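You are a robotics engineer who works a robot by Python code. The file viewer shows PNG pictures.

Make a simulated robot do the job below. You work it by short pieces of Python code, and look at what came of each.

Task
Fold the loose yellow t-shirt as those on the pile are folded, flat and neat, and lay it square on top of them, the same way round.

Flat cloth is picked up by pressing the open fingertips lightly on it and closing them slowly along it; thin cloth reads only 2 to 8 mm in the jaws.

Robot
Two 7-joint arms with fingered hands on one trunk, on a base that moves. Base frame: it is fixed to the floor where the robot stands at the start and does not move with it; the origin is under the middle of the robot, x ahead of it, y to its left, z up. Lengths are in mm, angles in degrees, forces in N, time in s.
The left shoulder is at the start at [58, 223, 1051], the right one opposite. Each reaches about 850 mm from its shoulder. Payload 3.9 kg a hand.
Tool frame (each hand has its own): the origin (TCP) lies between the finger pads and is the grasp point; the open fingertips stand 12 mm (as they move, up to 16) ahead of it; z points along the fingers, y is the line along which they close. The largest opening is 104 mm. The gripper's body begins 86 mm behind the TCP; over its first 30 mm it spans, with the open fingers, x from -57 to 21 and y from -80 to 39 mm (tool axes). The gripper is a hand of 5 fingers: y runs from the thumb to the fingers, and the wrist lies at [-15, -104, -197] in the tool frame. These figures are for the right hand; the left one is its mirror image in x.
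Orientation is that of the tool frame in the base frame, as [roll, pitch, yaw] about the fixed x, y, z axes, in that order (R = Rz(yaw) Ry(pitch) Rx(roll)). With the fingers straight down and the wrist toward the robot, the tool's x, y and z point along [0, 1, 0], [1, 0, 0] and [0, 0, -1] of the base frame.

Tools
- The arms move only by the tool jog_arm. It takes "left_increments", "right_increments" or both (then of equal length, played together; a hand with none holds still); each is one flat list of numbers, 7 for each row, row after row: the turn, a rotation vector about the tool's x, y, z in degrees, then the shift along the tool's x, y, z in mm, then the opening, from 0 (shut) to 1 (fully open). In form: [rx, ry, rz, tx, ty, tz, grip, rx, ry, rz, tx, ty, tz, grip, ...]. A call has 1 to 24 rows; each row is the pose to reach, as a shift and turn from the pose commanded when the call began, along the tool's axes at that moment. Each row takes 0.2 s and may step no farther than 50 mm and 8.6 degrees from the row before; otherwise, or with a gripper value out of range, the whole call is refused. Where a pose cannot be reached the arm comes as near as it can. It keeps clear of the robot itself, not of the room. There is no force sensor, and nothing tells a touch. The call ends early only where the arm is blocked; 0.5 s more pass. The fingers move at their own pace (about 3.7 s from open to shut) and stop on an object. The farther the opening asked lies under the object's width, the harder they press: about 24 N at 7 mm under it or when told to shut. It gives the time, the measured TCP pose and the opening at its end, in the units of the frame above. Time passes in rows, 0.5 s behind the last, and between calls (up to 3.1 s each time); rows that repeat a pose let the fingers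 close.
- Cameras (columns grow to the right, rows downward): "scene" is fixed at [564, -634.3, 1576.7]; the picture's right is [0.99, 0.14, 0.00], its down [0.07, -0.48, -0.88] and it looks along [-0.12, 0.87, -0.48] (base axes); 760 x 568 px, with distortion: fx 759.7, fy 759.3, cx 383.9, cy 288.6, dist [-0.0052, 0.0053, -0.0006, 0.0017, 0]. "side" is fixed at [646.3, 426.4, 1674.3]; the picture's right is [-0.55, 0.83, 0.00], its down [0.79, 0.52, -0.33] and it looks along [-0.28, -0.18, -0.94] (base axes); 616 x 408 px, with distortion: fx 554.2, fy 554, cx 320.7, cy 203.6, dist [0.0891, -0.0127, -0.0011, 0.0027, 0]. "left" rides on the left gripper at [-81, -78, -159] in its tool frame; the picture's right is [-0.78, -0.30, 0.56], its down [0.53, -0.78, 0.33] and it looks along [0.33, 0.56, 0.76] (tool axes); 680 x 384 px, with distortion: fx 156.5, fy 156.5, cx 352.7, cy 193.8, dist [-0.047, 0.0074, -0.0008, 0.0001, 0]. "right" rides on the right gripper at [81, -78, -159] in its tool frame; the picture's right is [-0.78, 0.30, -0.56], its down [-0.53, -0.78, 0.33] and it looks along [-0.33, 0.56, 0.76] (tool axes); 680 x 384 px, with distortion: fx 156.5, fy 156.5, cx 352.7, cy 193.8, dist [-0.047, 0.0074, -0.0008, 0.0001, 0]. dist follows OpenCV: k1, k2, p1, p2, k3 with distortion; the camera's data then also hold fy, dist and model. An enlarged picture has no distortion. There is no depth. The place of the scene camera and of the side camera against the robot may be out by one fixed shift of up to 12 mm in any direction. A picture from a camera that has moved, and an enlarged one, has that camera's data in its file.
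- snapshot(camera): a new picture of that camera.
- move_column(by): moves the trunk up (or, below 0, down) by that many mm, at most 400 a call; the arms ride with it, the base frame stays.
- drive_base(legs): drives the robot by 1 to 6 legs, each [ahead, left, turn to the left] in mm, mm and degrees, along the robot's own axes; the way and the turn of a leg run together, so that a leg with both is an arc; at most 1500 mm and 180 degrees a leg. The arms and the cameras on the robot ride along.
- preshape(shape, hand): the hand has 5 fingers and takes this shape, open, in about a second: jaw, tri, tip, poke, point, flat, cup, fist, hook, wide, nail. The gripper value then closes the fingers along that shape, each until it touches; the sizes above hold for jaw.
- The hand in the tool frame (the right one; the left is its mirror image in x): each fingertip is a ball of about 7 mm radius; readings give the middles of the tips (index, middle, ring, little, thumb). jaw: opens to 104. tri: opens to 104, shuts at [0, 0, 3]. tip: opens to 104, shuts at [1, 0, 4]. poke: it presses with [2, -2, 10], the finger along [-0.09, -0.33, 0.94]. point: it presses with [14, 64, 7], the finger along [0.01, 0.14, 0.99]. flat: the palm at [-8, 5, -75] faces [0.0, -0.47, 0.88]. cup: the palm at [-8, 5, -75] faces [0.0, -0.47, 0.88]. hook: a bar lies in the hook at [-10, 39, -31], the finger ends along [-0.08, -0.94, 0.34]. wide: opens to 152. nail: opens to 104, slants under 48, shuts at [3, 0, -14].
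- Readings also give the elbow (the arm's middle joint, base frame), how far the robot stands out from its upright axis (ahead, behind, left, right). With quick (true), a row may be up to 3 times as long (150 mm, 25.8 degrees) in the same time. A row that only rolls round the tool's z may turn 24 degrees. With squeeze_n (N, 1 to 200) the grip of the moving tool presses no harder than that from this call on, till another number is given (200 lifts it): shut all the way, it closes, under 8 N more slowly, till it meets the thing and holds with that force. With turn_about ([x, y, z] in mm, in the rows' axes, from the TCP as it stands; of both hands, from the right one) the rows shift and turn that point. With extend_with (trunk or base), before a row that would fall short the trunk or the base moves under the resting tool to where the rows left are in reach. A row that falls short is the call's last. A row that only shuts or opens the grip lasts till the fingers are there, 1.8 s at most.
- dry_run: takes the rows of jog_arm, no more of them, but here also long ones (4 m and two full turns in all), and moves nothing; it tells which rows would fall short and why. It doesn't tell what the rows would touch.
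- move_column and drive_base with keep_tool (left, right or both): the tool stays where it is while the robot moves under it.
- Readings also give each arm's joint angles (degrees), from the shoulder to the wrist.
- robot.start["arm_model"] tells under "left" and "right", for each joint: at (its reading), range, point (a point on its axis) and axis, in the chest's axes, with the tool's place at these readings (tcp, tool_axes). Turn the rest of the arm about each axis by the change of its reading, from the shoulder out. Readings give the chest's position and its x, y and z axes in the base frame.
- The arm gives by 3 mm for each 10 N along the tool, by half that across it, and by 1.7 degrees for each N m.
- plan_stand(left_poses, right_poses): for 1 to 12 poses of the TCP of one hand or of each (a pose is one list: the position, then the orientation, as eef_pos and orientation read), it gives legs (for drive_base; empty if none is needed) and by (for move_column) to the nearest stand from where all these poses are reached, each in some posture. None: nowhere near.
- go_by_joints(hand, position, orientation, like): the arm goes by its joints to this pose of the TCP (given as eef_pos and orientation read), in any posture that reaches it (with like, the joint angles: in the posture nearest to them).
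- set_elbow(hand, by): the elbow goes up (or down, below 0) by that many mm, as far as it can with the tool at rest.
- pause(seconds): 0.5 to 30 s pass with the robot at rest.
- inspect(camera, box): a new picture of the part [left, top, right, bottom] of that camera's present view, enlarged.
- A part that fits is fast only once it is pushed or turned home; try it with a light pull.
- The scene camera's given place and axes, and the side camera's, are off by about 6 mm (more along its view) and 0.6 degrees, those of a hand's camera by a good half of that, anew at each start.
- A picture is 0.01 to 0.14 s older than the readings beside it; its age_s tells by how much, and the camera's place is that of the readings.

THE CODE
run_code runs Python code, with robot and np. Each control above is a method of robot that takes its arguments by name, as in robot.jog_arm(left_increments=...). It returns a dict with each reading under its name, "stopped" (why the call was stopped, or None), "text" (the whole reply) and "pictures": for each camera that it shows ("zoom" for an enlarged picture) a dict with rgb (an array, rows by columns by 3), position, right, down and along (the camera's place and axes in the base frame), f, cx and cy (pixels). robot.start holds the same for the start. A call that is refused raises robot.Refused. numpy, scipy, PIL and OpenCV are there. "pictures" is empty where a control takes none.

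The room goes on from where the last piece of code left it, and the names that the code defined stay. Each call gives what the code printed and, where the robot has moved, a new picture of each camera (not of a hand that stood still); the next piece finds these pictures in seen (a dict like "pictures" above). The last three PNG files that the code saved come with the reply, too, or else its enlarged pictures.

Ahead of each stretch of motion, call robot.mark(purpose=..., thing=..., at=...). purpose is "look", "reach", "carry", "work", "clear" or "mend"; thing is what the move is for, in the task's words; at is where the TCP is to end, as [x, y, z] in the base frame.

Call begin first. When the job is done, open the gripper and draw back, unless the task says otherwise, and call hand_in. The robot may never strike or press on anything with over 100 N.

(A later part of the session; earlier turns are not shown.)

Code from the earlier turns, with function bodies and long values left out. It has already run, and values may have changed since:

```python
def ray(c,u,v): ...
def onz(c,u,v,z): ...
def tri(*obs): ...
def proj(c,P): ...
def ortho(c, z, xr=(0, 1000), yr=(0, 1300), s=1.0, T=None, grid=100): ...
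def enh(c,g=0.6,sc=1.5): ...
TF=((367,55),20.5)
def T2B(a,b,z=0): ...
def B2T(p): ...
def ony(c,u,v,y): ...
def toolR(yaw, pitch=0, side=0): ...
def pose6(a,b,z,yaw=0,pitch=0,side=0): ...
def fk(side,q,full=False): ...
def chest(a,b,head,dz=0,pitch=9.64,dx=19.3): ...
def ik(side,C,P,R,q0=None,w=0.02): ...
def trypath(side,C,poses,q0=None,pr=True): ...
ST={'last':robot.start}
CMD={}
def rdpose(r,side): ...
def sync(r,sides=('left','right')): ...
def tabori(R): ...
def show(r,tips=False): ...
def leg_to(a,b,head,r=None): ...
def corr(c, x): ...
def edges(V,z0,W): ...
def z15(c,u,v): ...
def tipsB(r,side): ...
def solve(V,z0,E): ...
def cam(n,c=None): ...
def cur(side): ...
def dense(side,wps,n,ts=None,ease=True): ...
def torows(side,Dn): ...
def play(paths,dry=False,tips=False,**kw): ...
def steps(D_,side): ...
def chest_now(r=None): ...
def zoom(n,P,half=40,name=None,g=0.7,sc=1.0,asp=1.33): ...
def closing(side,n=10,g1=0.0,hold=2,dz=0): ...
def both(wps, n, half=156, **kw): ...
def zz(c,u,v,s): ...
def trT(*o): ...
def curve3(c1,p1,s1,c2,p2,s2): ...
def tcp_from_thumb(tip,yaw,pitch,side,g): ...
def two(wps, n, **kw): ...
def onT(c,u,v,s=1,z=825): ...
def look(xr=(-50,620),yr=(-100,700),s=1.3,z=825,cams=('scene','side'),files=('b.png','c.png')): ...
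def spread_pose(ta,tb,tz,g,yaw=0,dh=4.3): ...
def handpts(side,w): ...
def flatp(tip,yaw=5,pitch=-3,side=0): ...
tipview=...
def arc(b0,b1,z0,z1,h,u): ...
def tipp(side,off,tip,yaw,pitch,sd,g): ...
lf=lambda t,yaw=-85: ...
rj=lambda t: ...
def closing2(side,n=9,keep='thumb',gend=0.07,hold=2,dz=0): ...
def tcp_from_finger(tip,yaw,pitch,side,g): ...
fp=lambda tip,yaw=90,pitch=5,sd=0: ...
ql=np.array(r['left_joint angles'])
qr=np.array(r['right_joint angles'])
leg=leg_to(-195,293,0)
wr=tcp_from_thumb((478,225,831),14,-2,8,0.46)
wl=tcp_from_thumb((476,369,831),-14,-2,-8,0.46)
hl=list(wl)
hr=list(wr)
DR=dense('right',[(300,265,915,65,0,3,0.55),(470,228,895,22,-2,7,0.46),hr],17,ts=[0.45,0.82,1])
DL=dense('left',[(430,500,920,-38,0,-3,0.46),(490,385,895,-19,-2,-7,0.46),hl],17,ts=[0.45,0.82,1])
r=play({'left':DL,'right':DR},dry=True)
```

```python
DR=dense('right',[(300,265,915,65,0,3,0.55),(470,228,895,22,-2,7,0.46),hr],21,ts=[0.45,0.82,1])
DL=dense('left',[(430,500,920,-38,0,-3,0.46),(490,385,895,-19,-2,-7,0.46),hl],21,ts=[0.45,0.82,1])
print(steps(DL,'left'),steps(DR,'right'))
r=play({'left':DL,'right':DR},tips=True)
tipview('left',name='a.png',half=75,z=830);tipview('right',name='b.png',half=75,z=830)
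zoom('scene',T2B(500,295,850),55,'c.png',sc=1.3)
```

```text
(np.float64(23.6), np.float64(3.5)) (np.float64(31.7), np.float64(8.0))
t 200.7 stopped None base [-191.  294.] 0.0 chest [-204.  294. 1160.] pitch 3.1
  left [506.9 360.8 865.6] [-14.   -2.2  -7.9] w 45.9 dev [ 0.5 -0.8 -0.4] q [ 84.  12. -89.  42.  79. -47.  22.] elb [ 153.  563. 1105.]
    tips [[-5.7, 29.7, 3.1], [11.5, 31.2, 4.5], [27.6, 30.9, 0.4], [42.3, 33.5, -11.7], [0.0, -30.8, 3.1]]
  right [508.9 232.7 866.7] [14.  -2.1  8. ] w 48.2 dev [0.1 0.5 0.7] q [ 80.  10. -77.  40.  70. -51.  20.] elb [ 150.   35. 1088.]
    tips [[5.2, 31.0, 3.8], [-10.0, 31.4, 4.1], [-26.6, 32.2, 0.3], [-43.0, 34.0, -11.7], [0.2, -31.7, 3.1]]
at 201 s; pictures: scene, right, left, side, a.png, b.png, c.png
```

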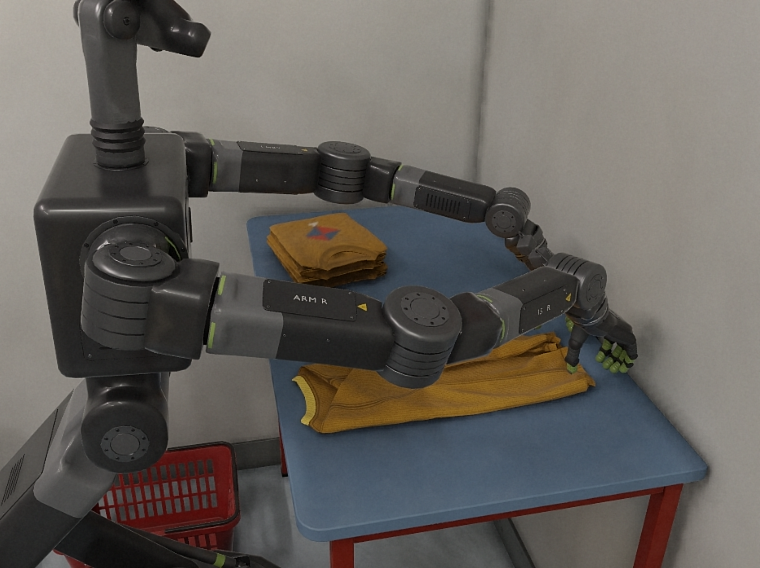

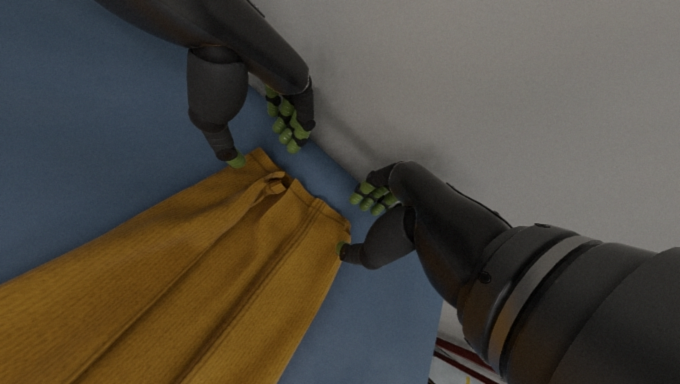

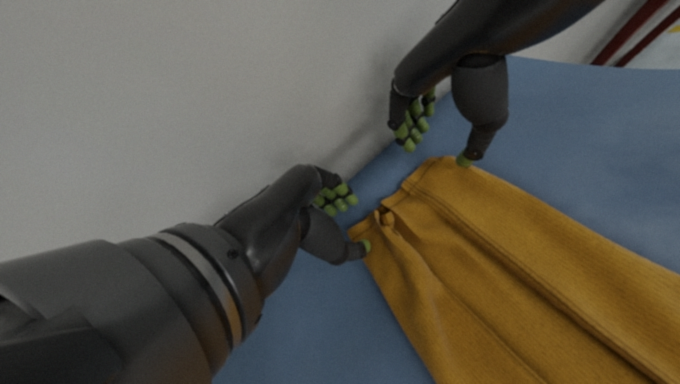

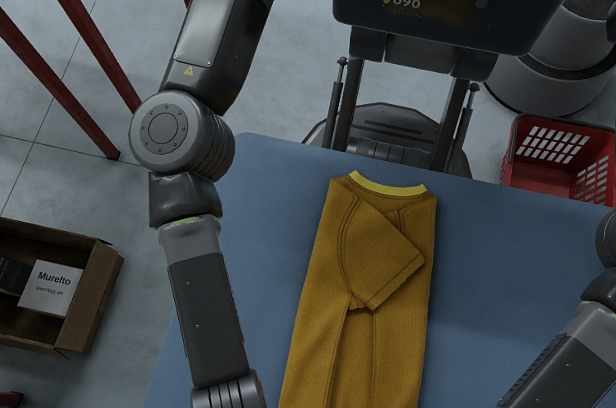

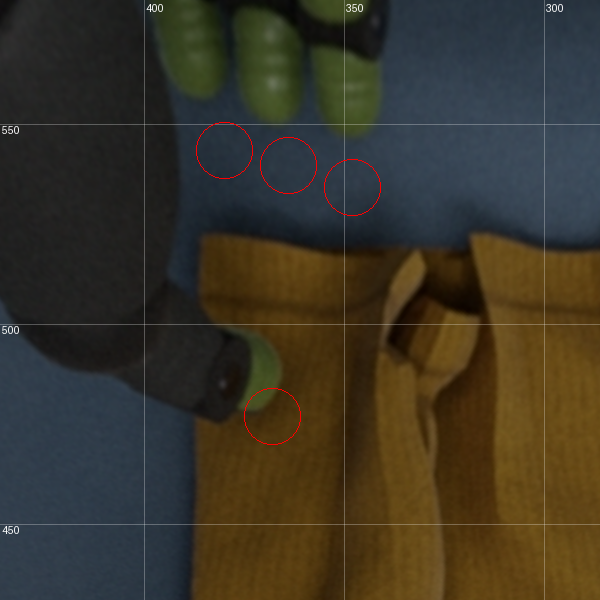

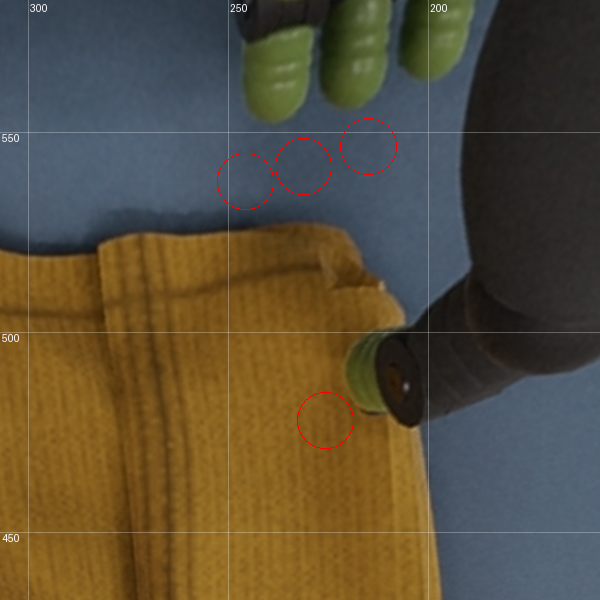

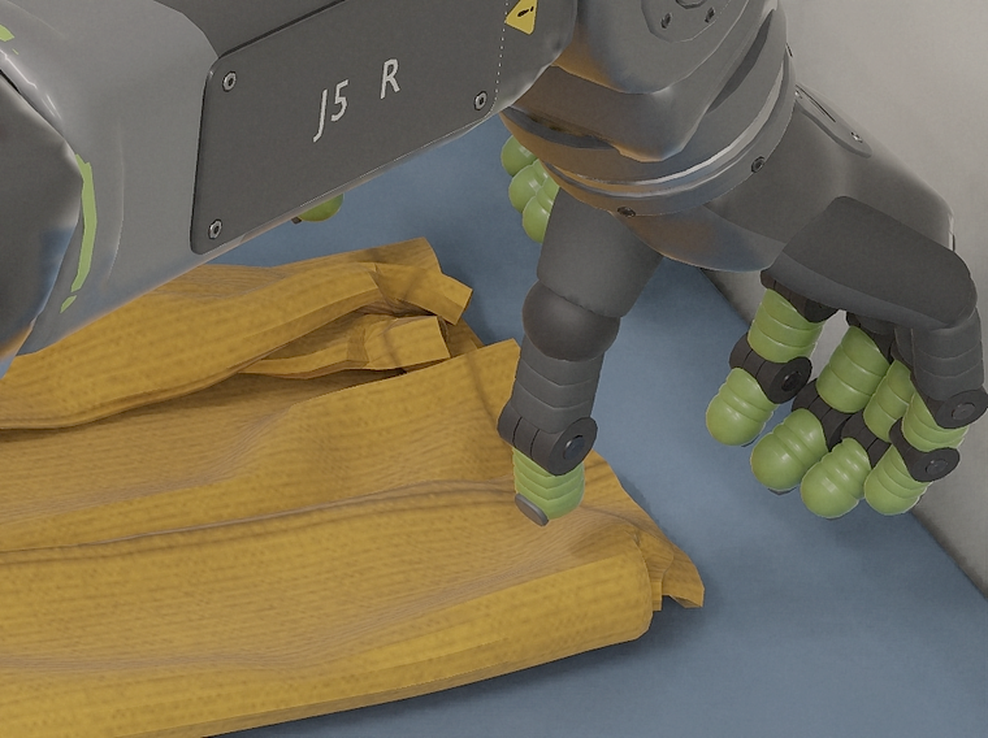

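```python
wr=[511.5,233,833,14,-2,8,0.46];wl=[507,363,833,-14,-2,-8,0.46]
r=play({'left':dense('left',[wl],5),'right':dense('right',[wr],5)},tips=True)
zoom('right',T2B(505,350,835),45,'a.png',sc=1.2);zoom('left',T2B(505,240,835),45,'b.png',sc=1.2)
zoom('scene',T2B(510,240,835),32,'c.png',sc=1.3)
```

```text
t 202.0 stopped None base [-191.  294.] 0.0 chest [-205.  294. 1160.] pitch 3.0
  left [507.8 361.4 835.5] [-14.  -2.  -8.] w 46.5 dev [ 1.3 -1.2  2.5] q [ 80.  10. -88.  39.  79. -44.  20.] elb [ 150.  553. 1088.]
    tips [[-5.7, 29.7, 3.1], [11.1, 30.1, 2.5], [27.6, 30.9, 0.4], [42.3, 33.5, -11.7], [0.0, -30.8, 3.1]]
  right [512.2 233.1 834.8] [14.1 -2.   7.9] w 48.2 dev [0.6 0.3 1.8] q [ 77.   6. -76.  34.  70. -48.  16.] elb [ 148.   53. 1074.]
    tips [[5.2, 31.0, 3.8], [-10.0, 31.4, 4.1], [-26.6, 32.2, 0.3], [-43.0, 34.0, -11.7], [0.2, -31.7, 3.1]]
at 202 s; pictures: scene, right, left, side, a.png, b.png, c.png
```

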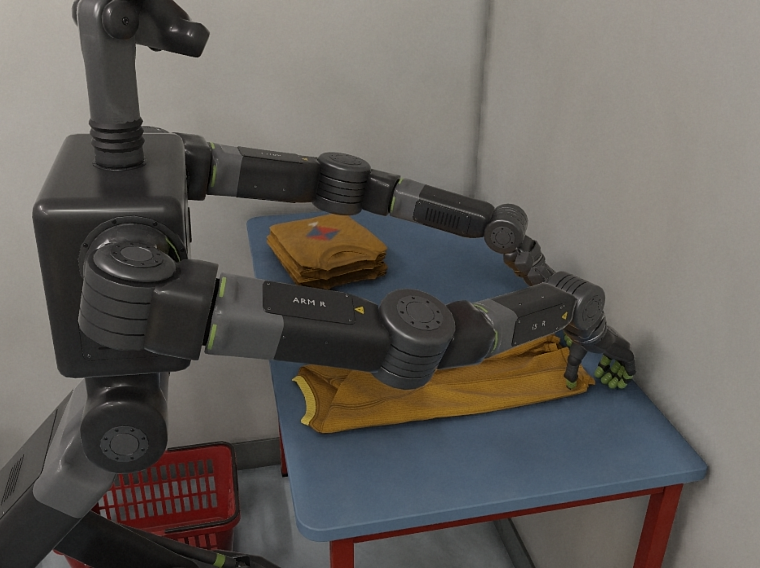

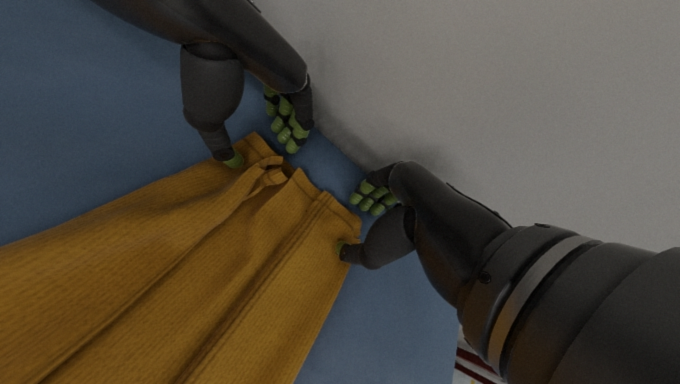

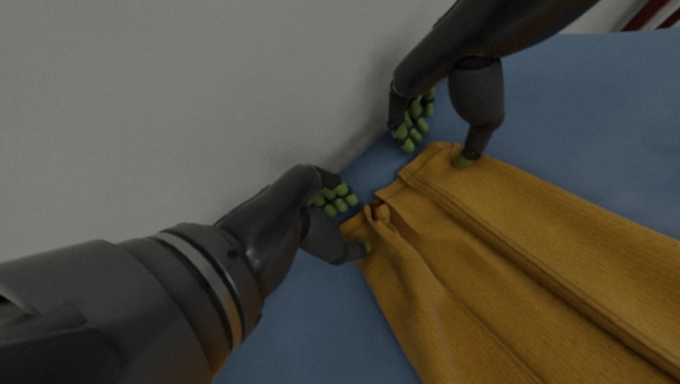

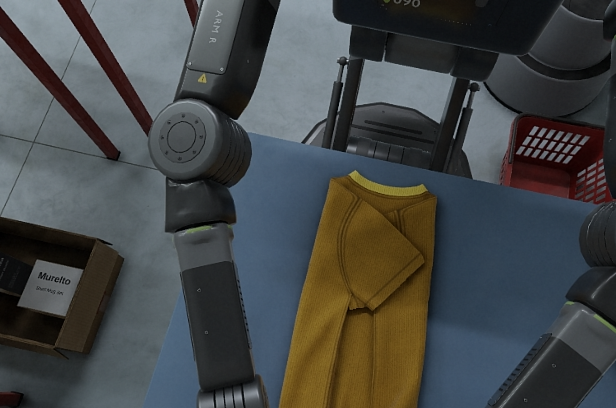

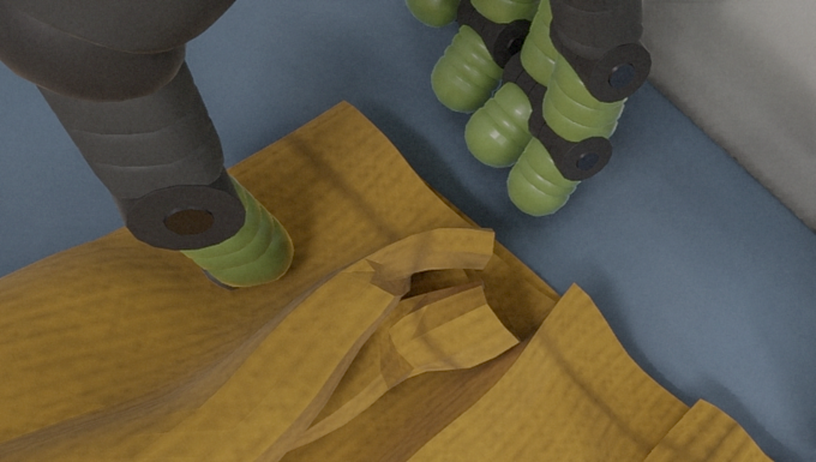

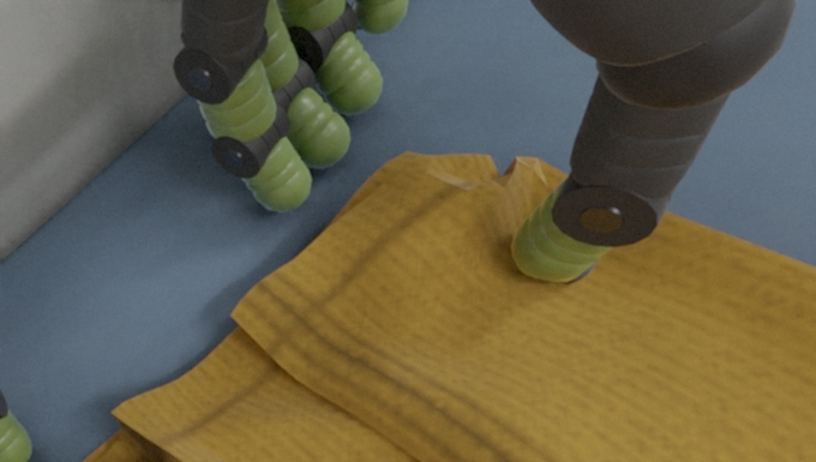

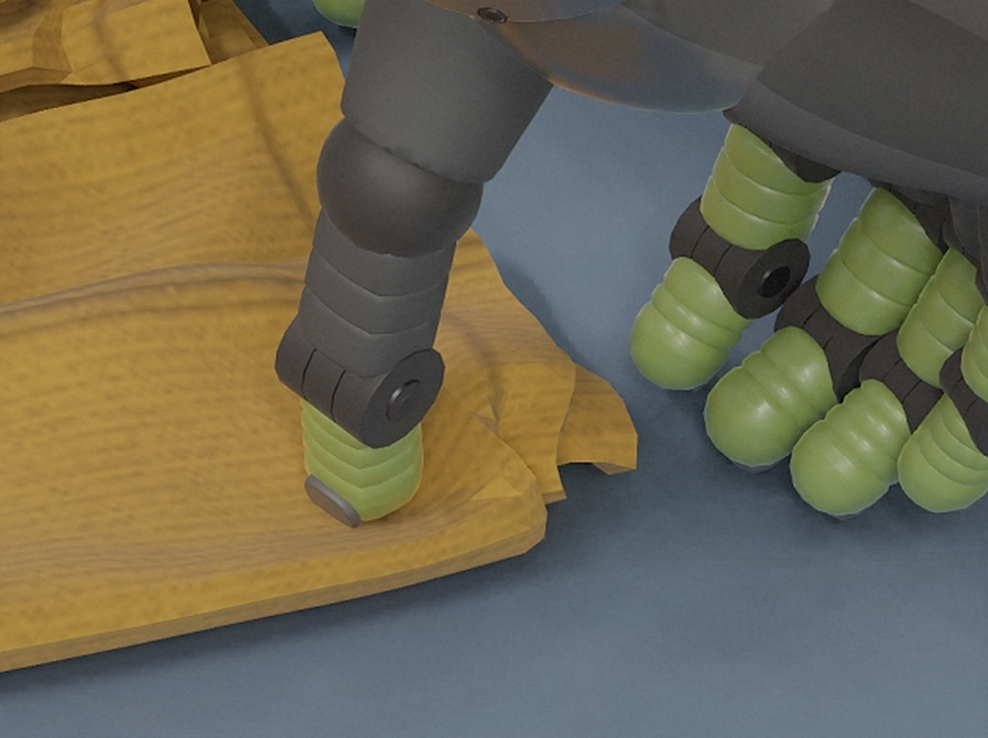

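```python
DL=closing2('left',10,'thumb',gend=0.09);DR=closing2('right',10,'thumb',gend=0.09)
r=play({'left':DL,'right':DR},tips=True,squeeze_n=12)
zoom('right',T2B(495,350,835),45,'a.png',sc=1.2);zoom('left',T2B(495,240,835),45,'b.png',sc=1.2)
zoom('scene',T2B(495,240,835),32,'c.png',sc=1.3)
```

```text
t 205.6 stopped None base [-191.  294.] 0.0 chest [-205.  294. 1160.] pitch 3.0
  left [489.3 366.2 834.8] [-13.9  -2.1  -8.1] w 11.2 dev [ 1.4 -1.   1.8] q [ 81.  15. -92.  49.  76. -44.  27.] elb [ 147.  582. 1093.]
    tips [[-5.6, 12.4, 4.7], [11.0, 10.9, 2.7], [28.0, 9.1, -0.2], [42.6, 8.5, -12.3], [-1.5, -4.8, 0.2]]
  right [492.8 228.7 833.8] [14.  -2.1  8. ] w 8.4 dev [-0.2  0.3  0.8] q [ 77.  12. -80.  46.  68. -48.  24.] elb [ 143.   18. 1071.]
    tips [[5.8, 10.6, 4.3], [-11.0, 11.1, 2.4], [-27.7, 7.5, -0.2], [-42.4, 10.0, -11.4], [0.7, -7.9, 1.6]]
at 206 s; pictures: scene, right, left, side, a.png, b.png, c.png
```

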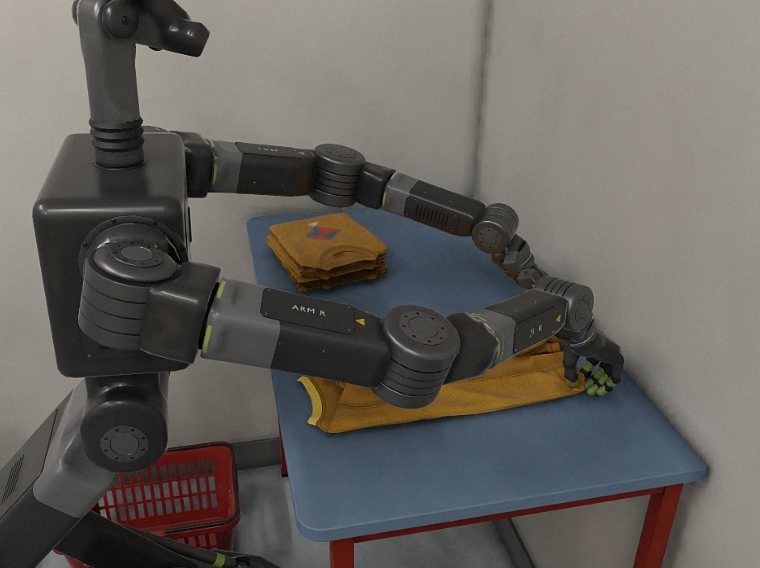

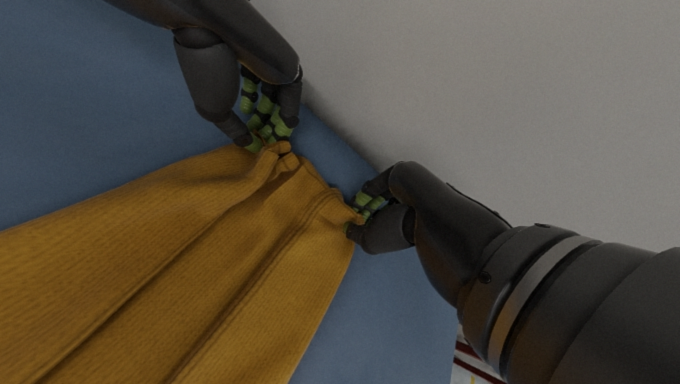

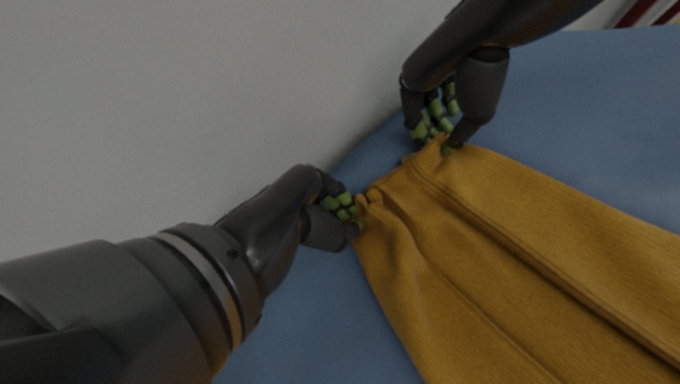

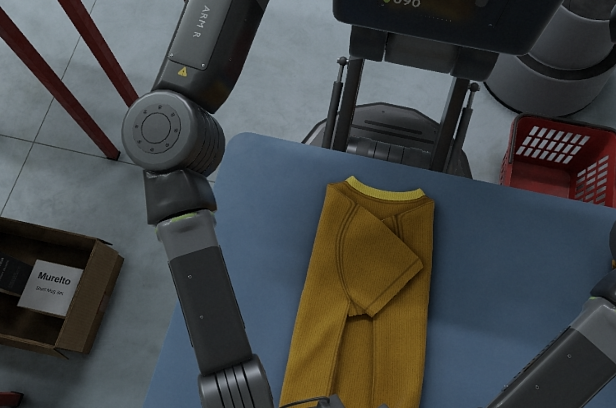

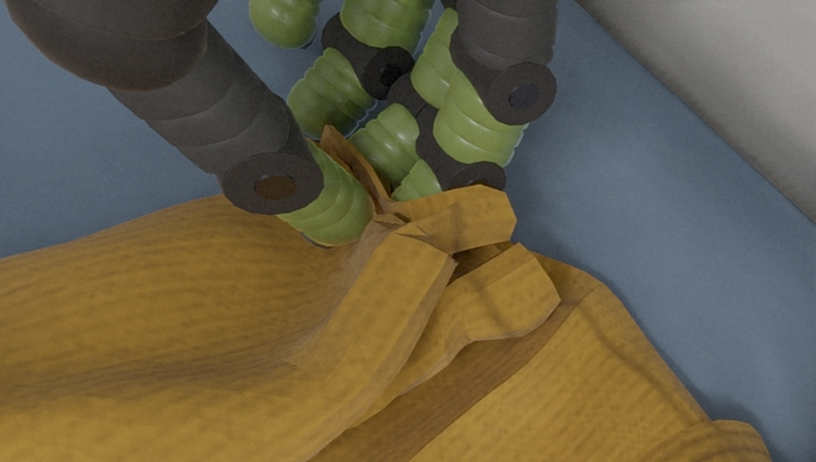

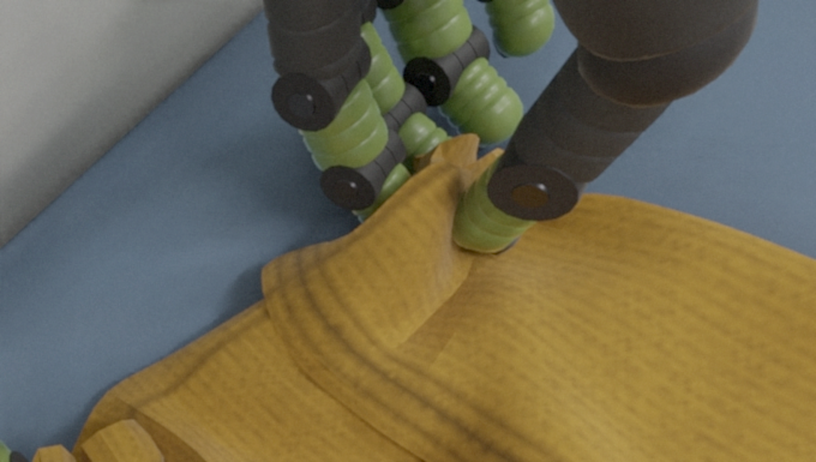

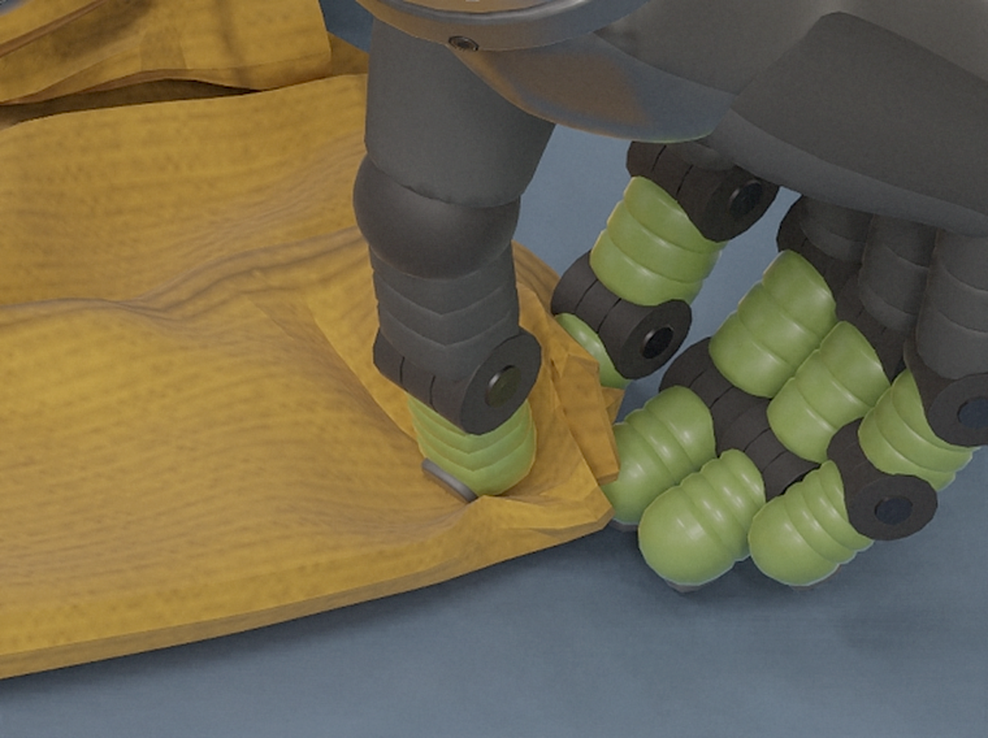

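```python
robot.mark(purpose='work',thing='fold the hem of the yellow t-shirt up to its shoulders',at=[float(x) for x in T2B(100,218,850)])
DR=dense('right',[(482,226,866,12,2,9,0),(420,222,950,9,8,10,0),(345,220,1008,7,12,11,0)],13,ts=[0.2,0.62,1])
DL=dense('left',[(479,368,866,-12,2,-9,0),(417,368,950,-9,8,-10,0),(342,367,1008,-7,12,-11,0)],13,ts=[0.2,0.62,1])
print(steps(DL,'left'),steps(DR,'right'))
r=play({'left':DL,'right':DR},dry=True)
if 'every row' in r['text']:
    r=play({'left':DL,'right':DR},tips=True)
    zoom('scene',T2B(290,290,900),120,'c.png',sc=1.3)
    look(xr=(-50,450),yr=(100,480),s=1.8,z=828,cams=('side',),files=('b.png',))
```

```text
(np.float64(25.9), np.float64(1.6)) (np.float64(25.8), np.float64(1.6))
every row is in reach
left fingertips at the last pose, as now bent (base frame): [[572.0, 515.0, 1008.0], [568.0, 532.0, 1005.0], [561.0, 547.0, 1004.0], [556.0, 564.0, 1013.0], [554.0, 517.0, 1007.0]]
right fingertips at the last pose, as now bent (base frame): [[619.0, 393.0, 1007.0], [628.0, 378.0, 1005.0], [632.0, 362.0, 1004.0], [641.0, 347.0, 1013.0], [606.0, 380.0, 1004.0]]
t 208.9 stopped None base [-191.  294.] 0.0 chest [-206.  294. 1160.] pitch 3.0
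  left [ 342.4  365.9 1007.9] [ -7.3  11.5 -10.9] w 4.2 dev [ 0.8 -0.8 -0.1] q [ 95.  41. -89. 112.  49. -64.  77.] elb [  93.  716. 1167.]
    tips [[-5.4, 9.2, 4.5], [10.9, 9.3, 4.0], [27.6, 3.8, -0.1], [42.1, 5.7, -12.2], [-0.5, -6.8, 2.1]]
  right [ 344.9  220.3 1007.4] [ 7.  11.7 10.9] w 3.1 dev [-0.2  0.2 -0.6] q [ 84.  40. -76. 112.  46. -70.  71.] elb [  94. -124. 1123.]
    tips [[5.7, 9.1, 3.6], [-10.6, 8.9, 4.1], [-27.2, 2.4, 0.3], [-42.7, 5.2, -12.2], [0.6, -6.6, 2.4]]
at 209 s; pictures: scene, right, left, side, c.png, b.png
```

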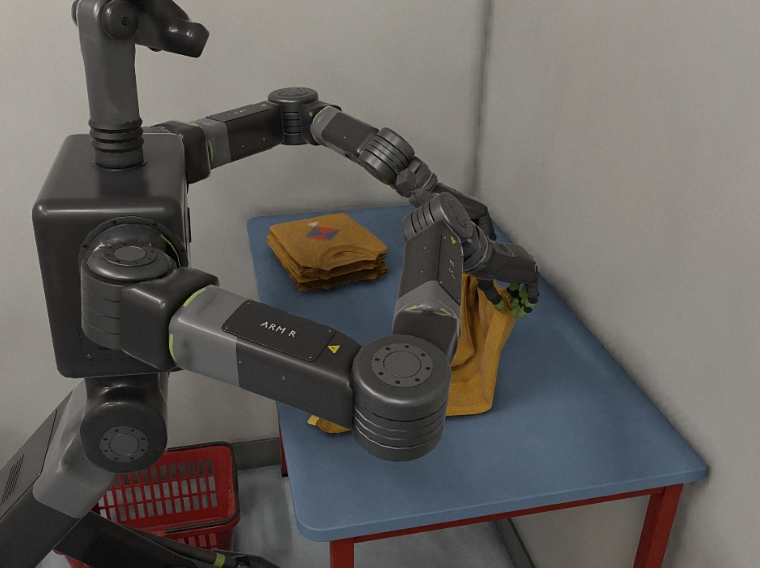

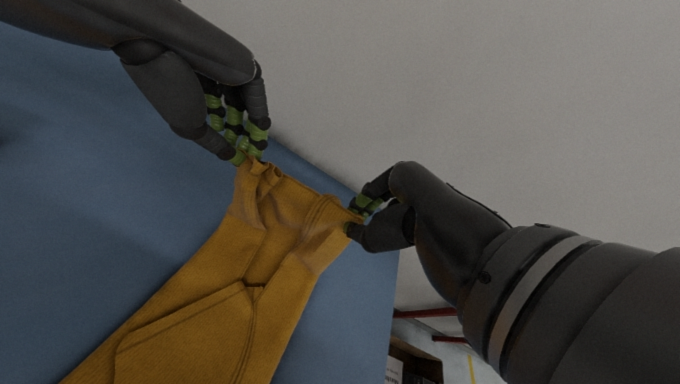

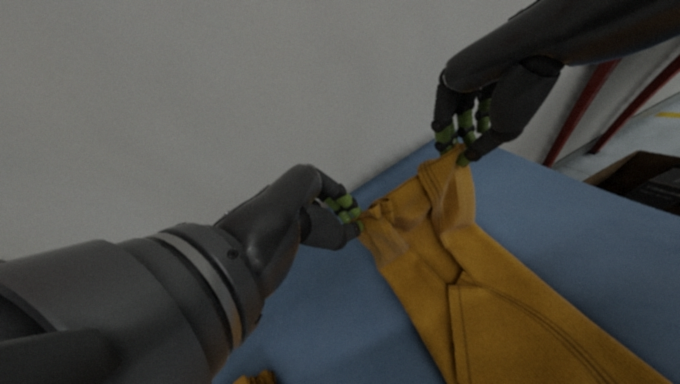

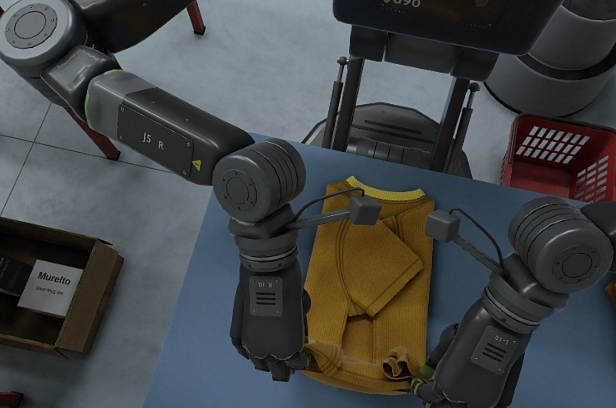

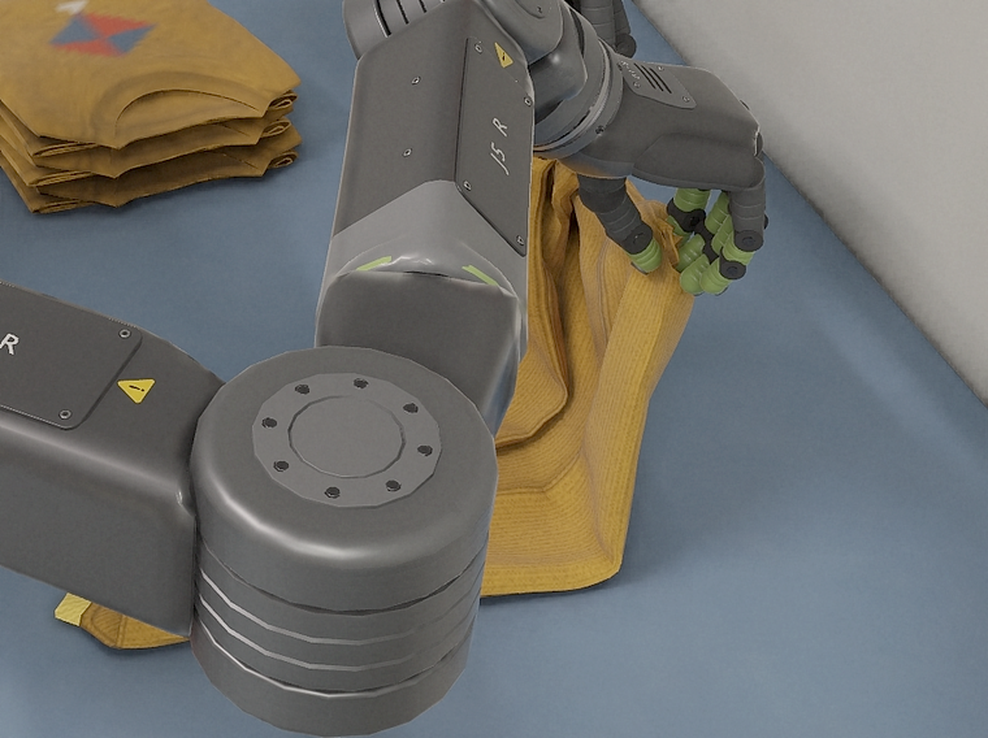

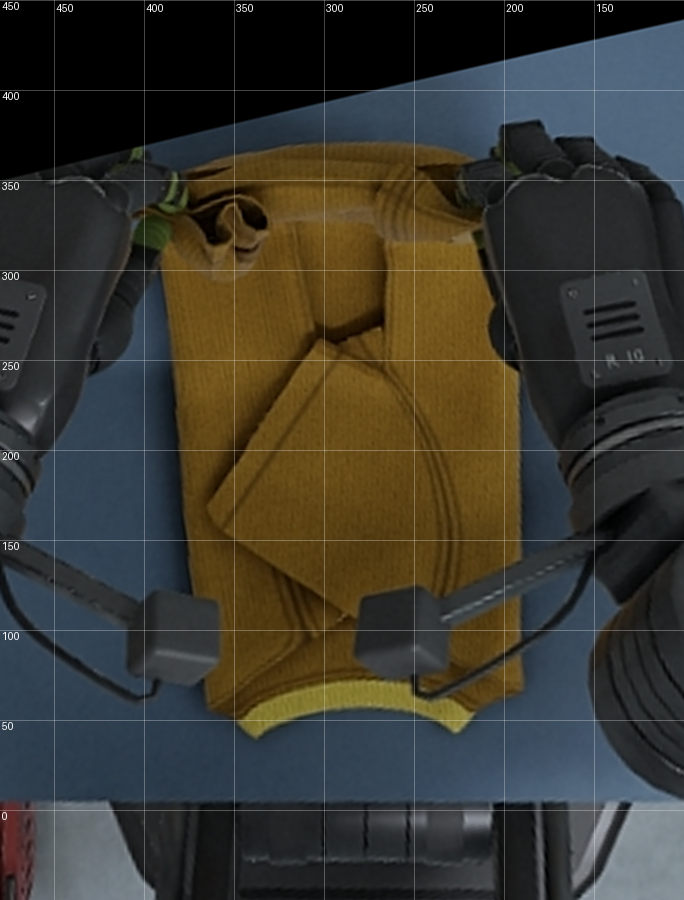

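```python
zoom('side',T2B(340,293,1000),40,'a.png',sc=1.4,asp=2.2);zoom('left',T2B(345,290,990),60,'b.png',sc=1.3);zoom('right',T2B(345,300,990),60,'c.png',sc=1.3)
```

```text
at 209 s; pictures: a.png, b.png, c.png
```

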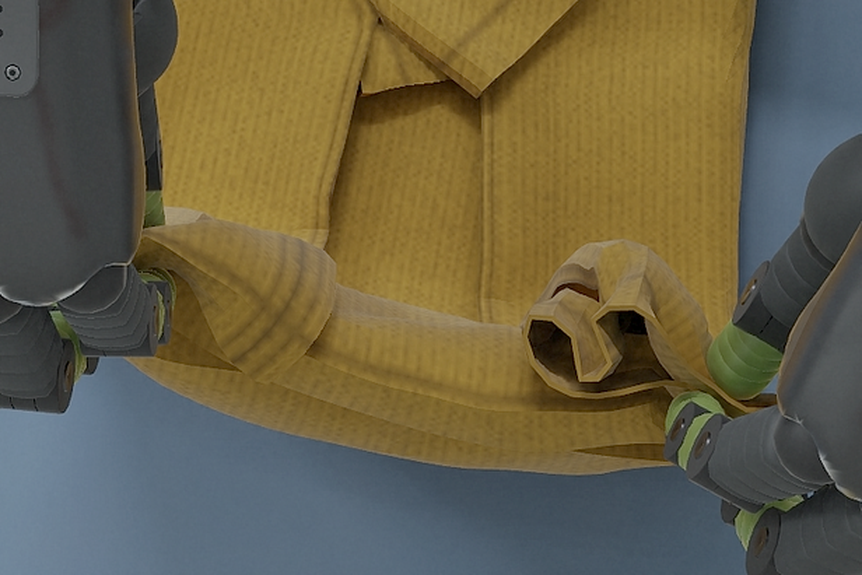

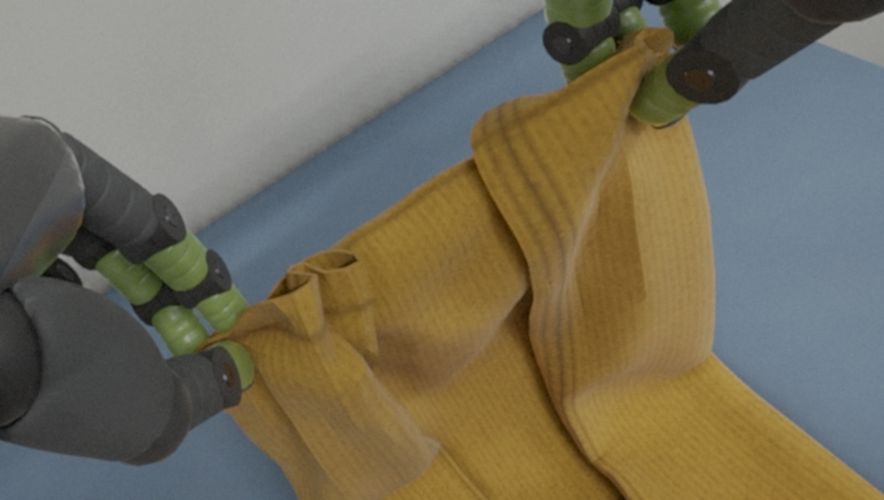

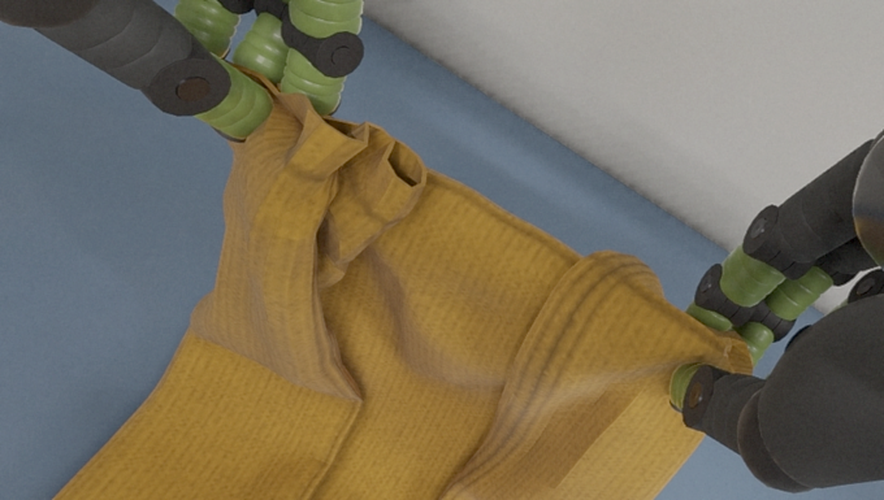

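```python
r=robot.drive_base(legs=[[-120,-4,0]]);sync(r);show(r)
DR=dense('right',[(160,212,955,3,20,12,0),(118,209,895,0,27,13,0),(102,208,862,0,30,13,0)],11,ts=[0.38,0.75,1])
DL=dense('left',[(157,359,955,-3,20,-12,0),(114,356,895,0,27,-13,0),(97,355,864,0,30,-13,0)],11,ts=[0.38,0.75,1])
print(steps(DL,'left'),steps(DR,'right'))
r=play({'left':DL,'right':DR},dry=True)
print(handpts('right',DR[-1]))
```

```text
t 211.3 stopped None base [-311.  291.] -0.1 chest [-325.  290. 1160.] pitch 3.0
  left [ 223.8  362.6 1007.5] [ -7.2  12.  -11. ] w 2.8 dev [0. 0. 0.] q [ 95.  41. -89. 113.  49. -63.  77.] elb [ -27.  713. 1166.]
  right [ 226.2  216.4 1008. ] [ 6.9 12.1 11.1] w 3.1 dev [0. 0. 0.] q [ 84.  40. -76. 112.  46. -70.  71.] elb [ -27. -129. 1122.]
(np.float64(24.1), np.float64(2.6)) (np.float64(23.8), np.float64(2.6))
every row is in reach
left fingertips at the last pose, as now bent (base frame): [[343.0, 420.0, 866.0], [338.0, 436.0, 863.0], [328.0, 450.0, 860.0], [320.0, 465.0, 869.0], [327.0, 421.0, 859.0]]
right fingertips at the last pose, as now bent (base frame): [[396.0, 294.0, 864.0], [403.0, 280.0, 861.0], [404.0, 263.0, 858.0], [408.0, 245.0, 866.0], [385.0, 284.0, 856.0]]
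{'index': array([110., 215., 864.]), 'middle': array([112., 198., 860.]), 'ring': array([112., 181., 860.]), 'little': array([109., 163., 868.]), 'thumb': array([ 97., 209., 856.]), 'midDIP': array([118., 195., 880.]), 'litPIP': array([107., 153., 892.]), 'midPIP': array([116., 189., 910.]), 'thumbIP': array([ 74., 204., 865.]), 'thumbMP': array([ 45., 197., 885.]), 'cam': array([-52., 251., 973.]), 'wrist': array([-82., 149., 973.])}
at 211 s; pictures: scene, right, left, side
```

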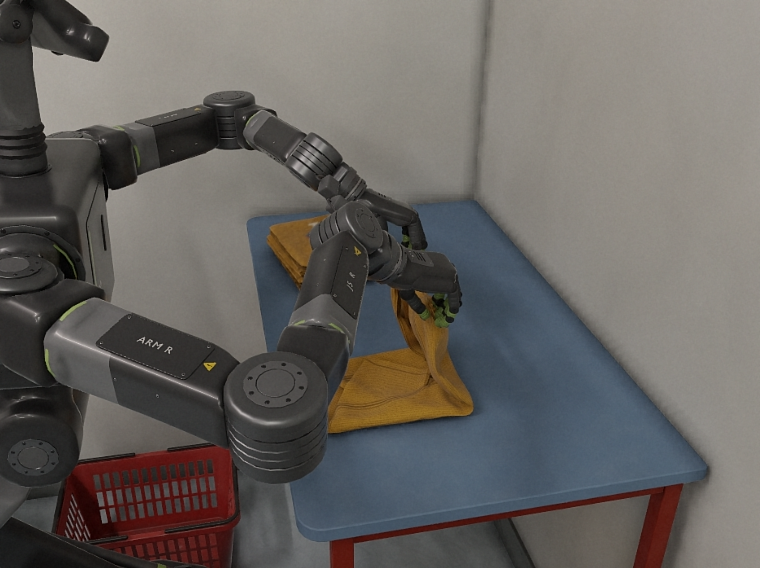

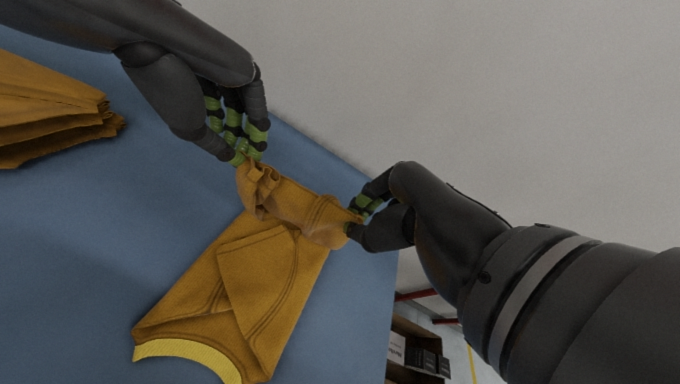

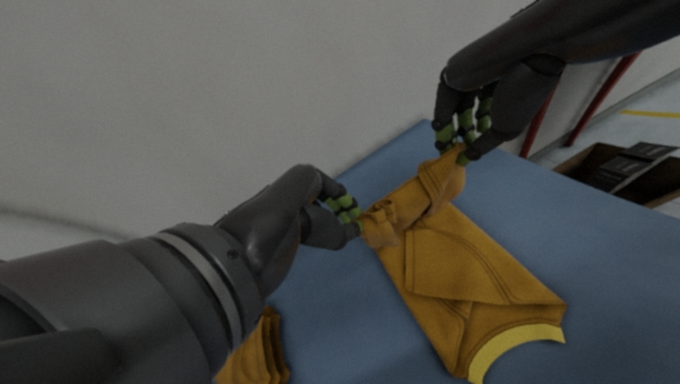

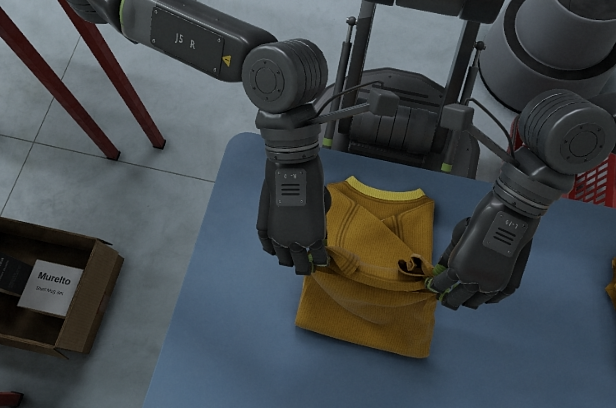

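```python
r=play({'left':DL,'right':DR},tips=True)
look(xr=(-50,400),yr=(100,480),s=2,z=832,cams=('side',),files=('b.png',))
zoom('scene',T2B(180,290,840),80,'c.png',sc=1.3)
ZC=zoom('right',T2B(100,290,840),120,None);ortho(ZC,830,xr=(0,330),yr=(130,440),s=2.6,T=TF,grid=50).save('a.png')
```

```text
t 215.0 stopped None base [-310.  291.] -0.1 chest [-326.  290. 1160.] pitch 2.9
  left [ 96.  357.4 864.5] [ -0.   29.9 -13.2] w 2.8 dev [-1.7  1.9  0.5] q [  66.   41. -106.  134.  -17.  -85.  110.] elb [ -57.  713. 1035.]
    tips [[-5.9, 9.9, 3.9], [11.3, 7.8, 4.4], [26.7, 2.6, 0.3], [41.1, 5.0, -11.6], [0.2, -6.2, 1.9]]
  right [102.1 207.9 862. ] [ 0.1 29.8 12.8] w 3.1 dev [ 0.1 -0.  -0. ] q [ 54.  45. -93. 133. -19. -79. 100.] elb [ -99. -152. 1003.]
    tips [[5.7, 9.1, 3.6], [-10.6, 8.9, 4.1], [-27.2, 2.4, 0.3], [-42.7, 5.2, -12.2], [0.6, -6.6, 2.4]]
at 215 s; pictures: scene, right, left, side, b.png, c.png, a.png
```

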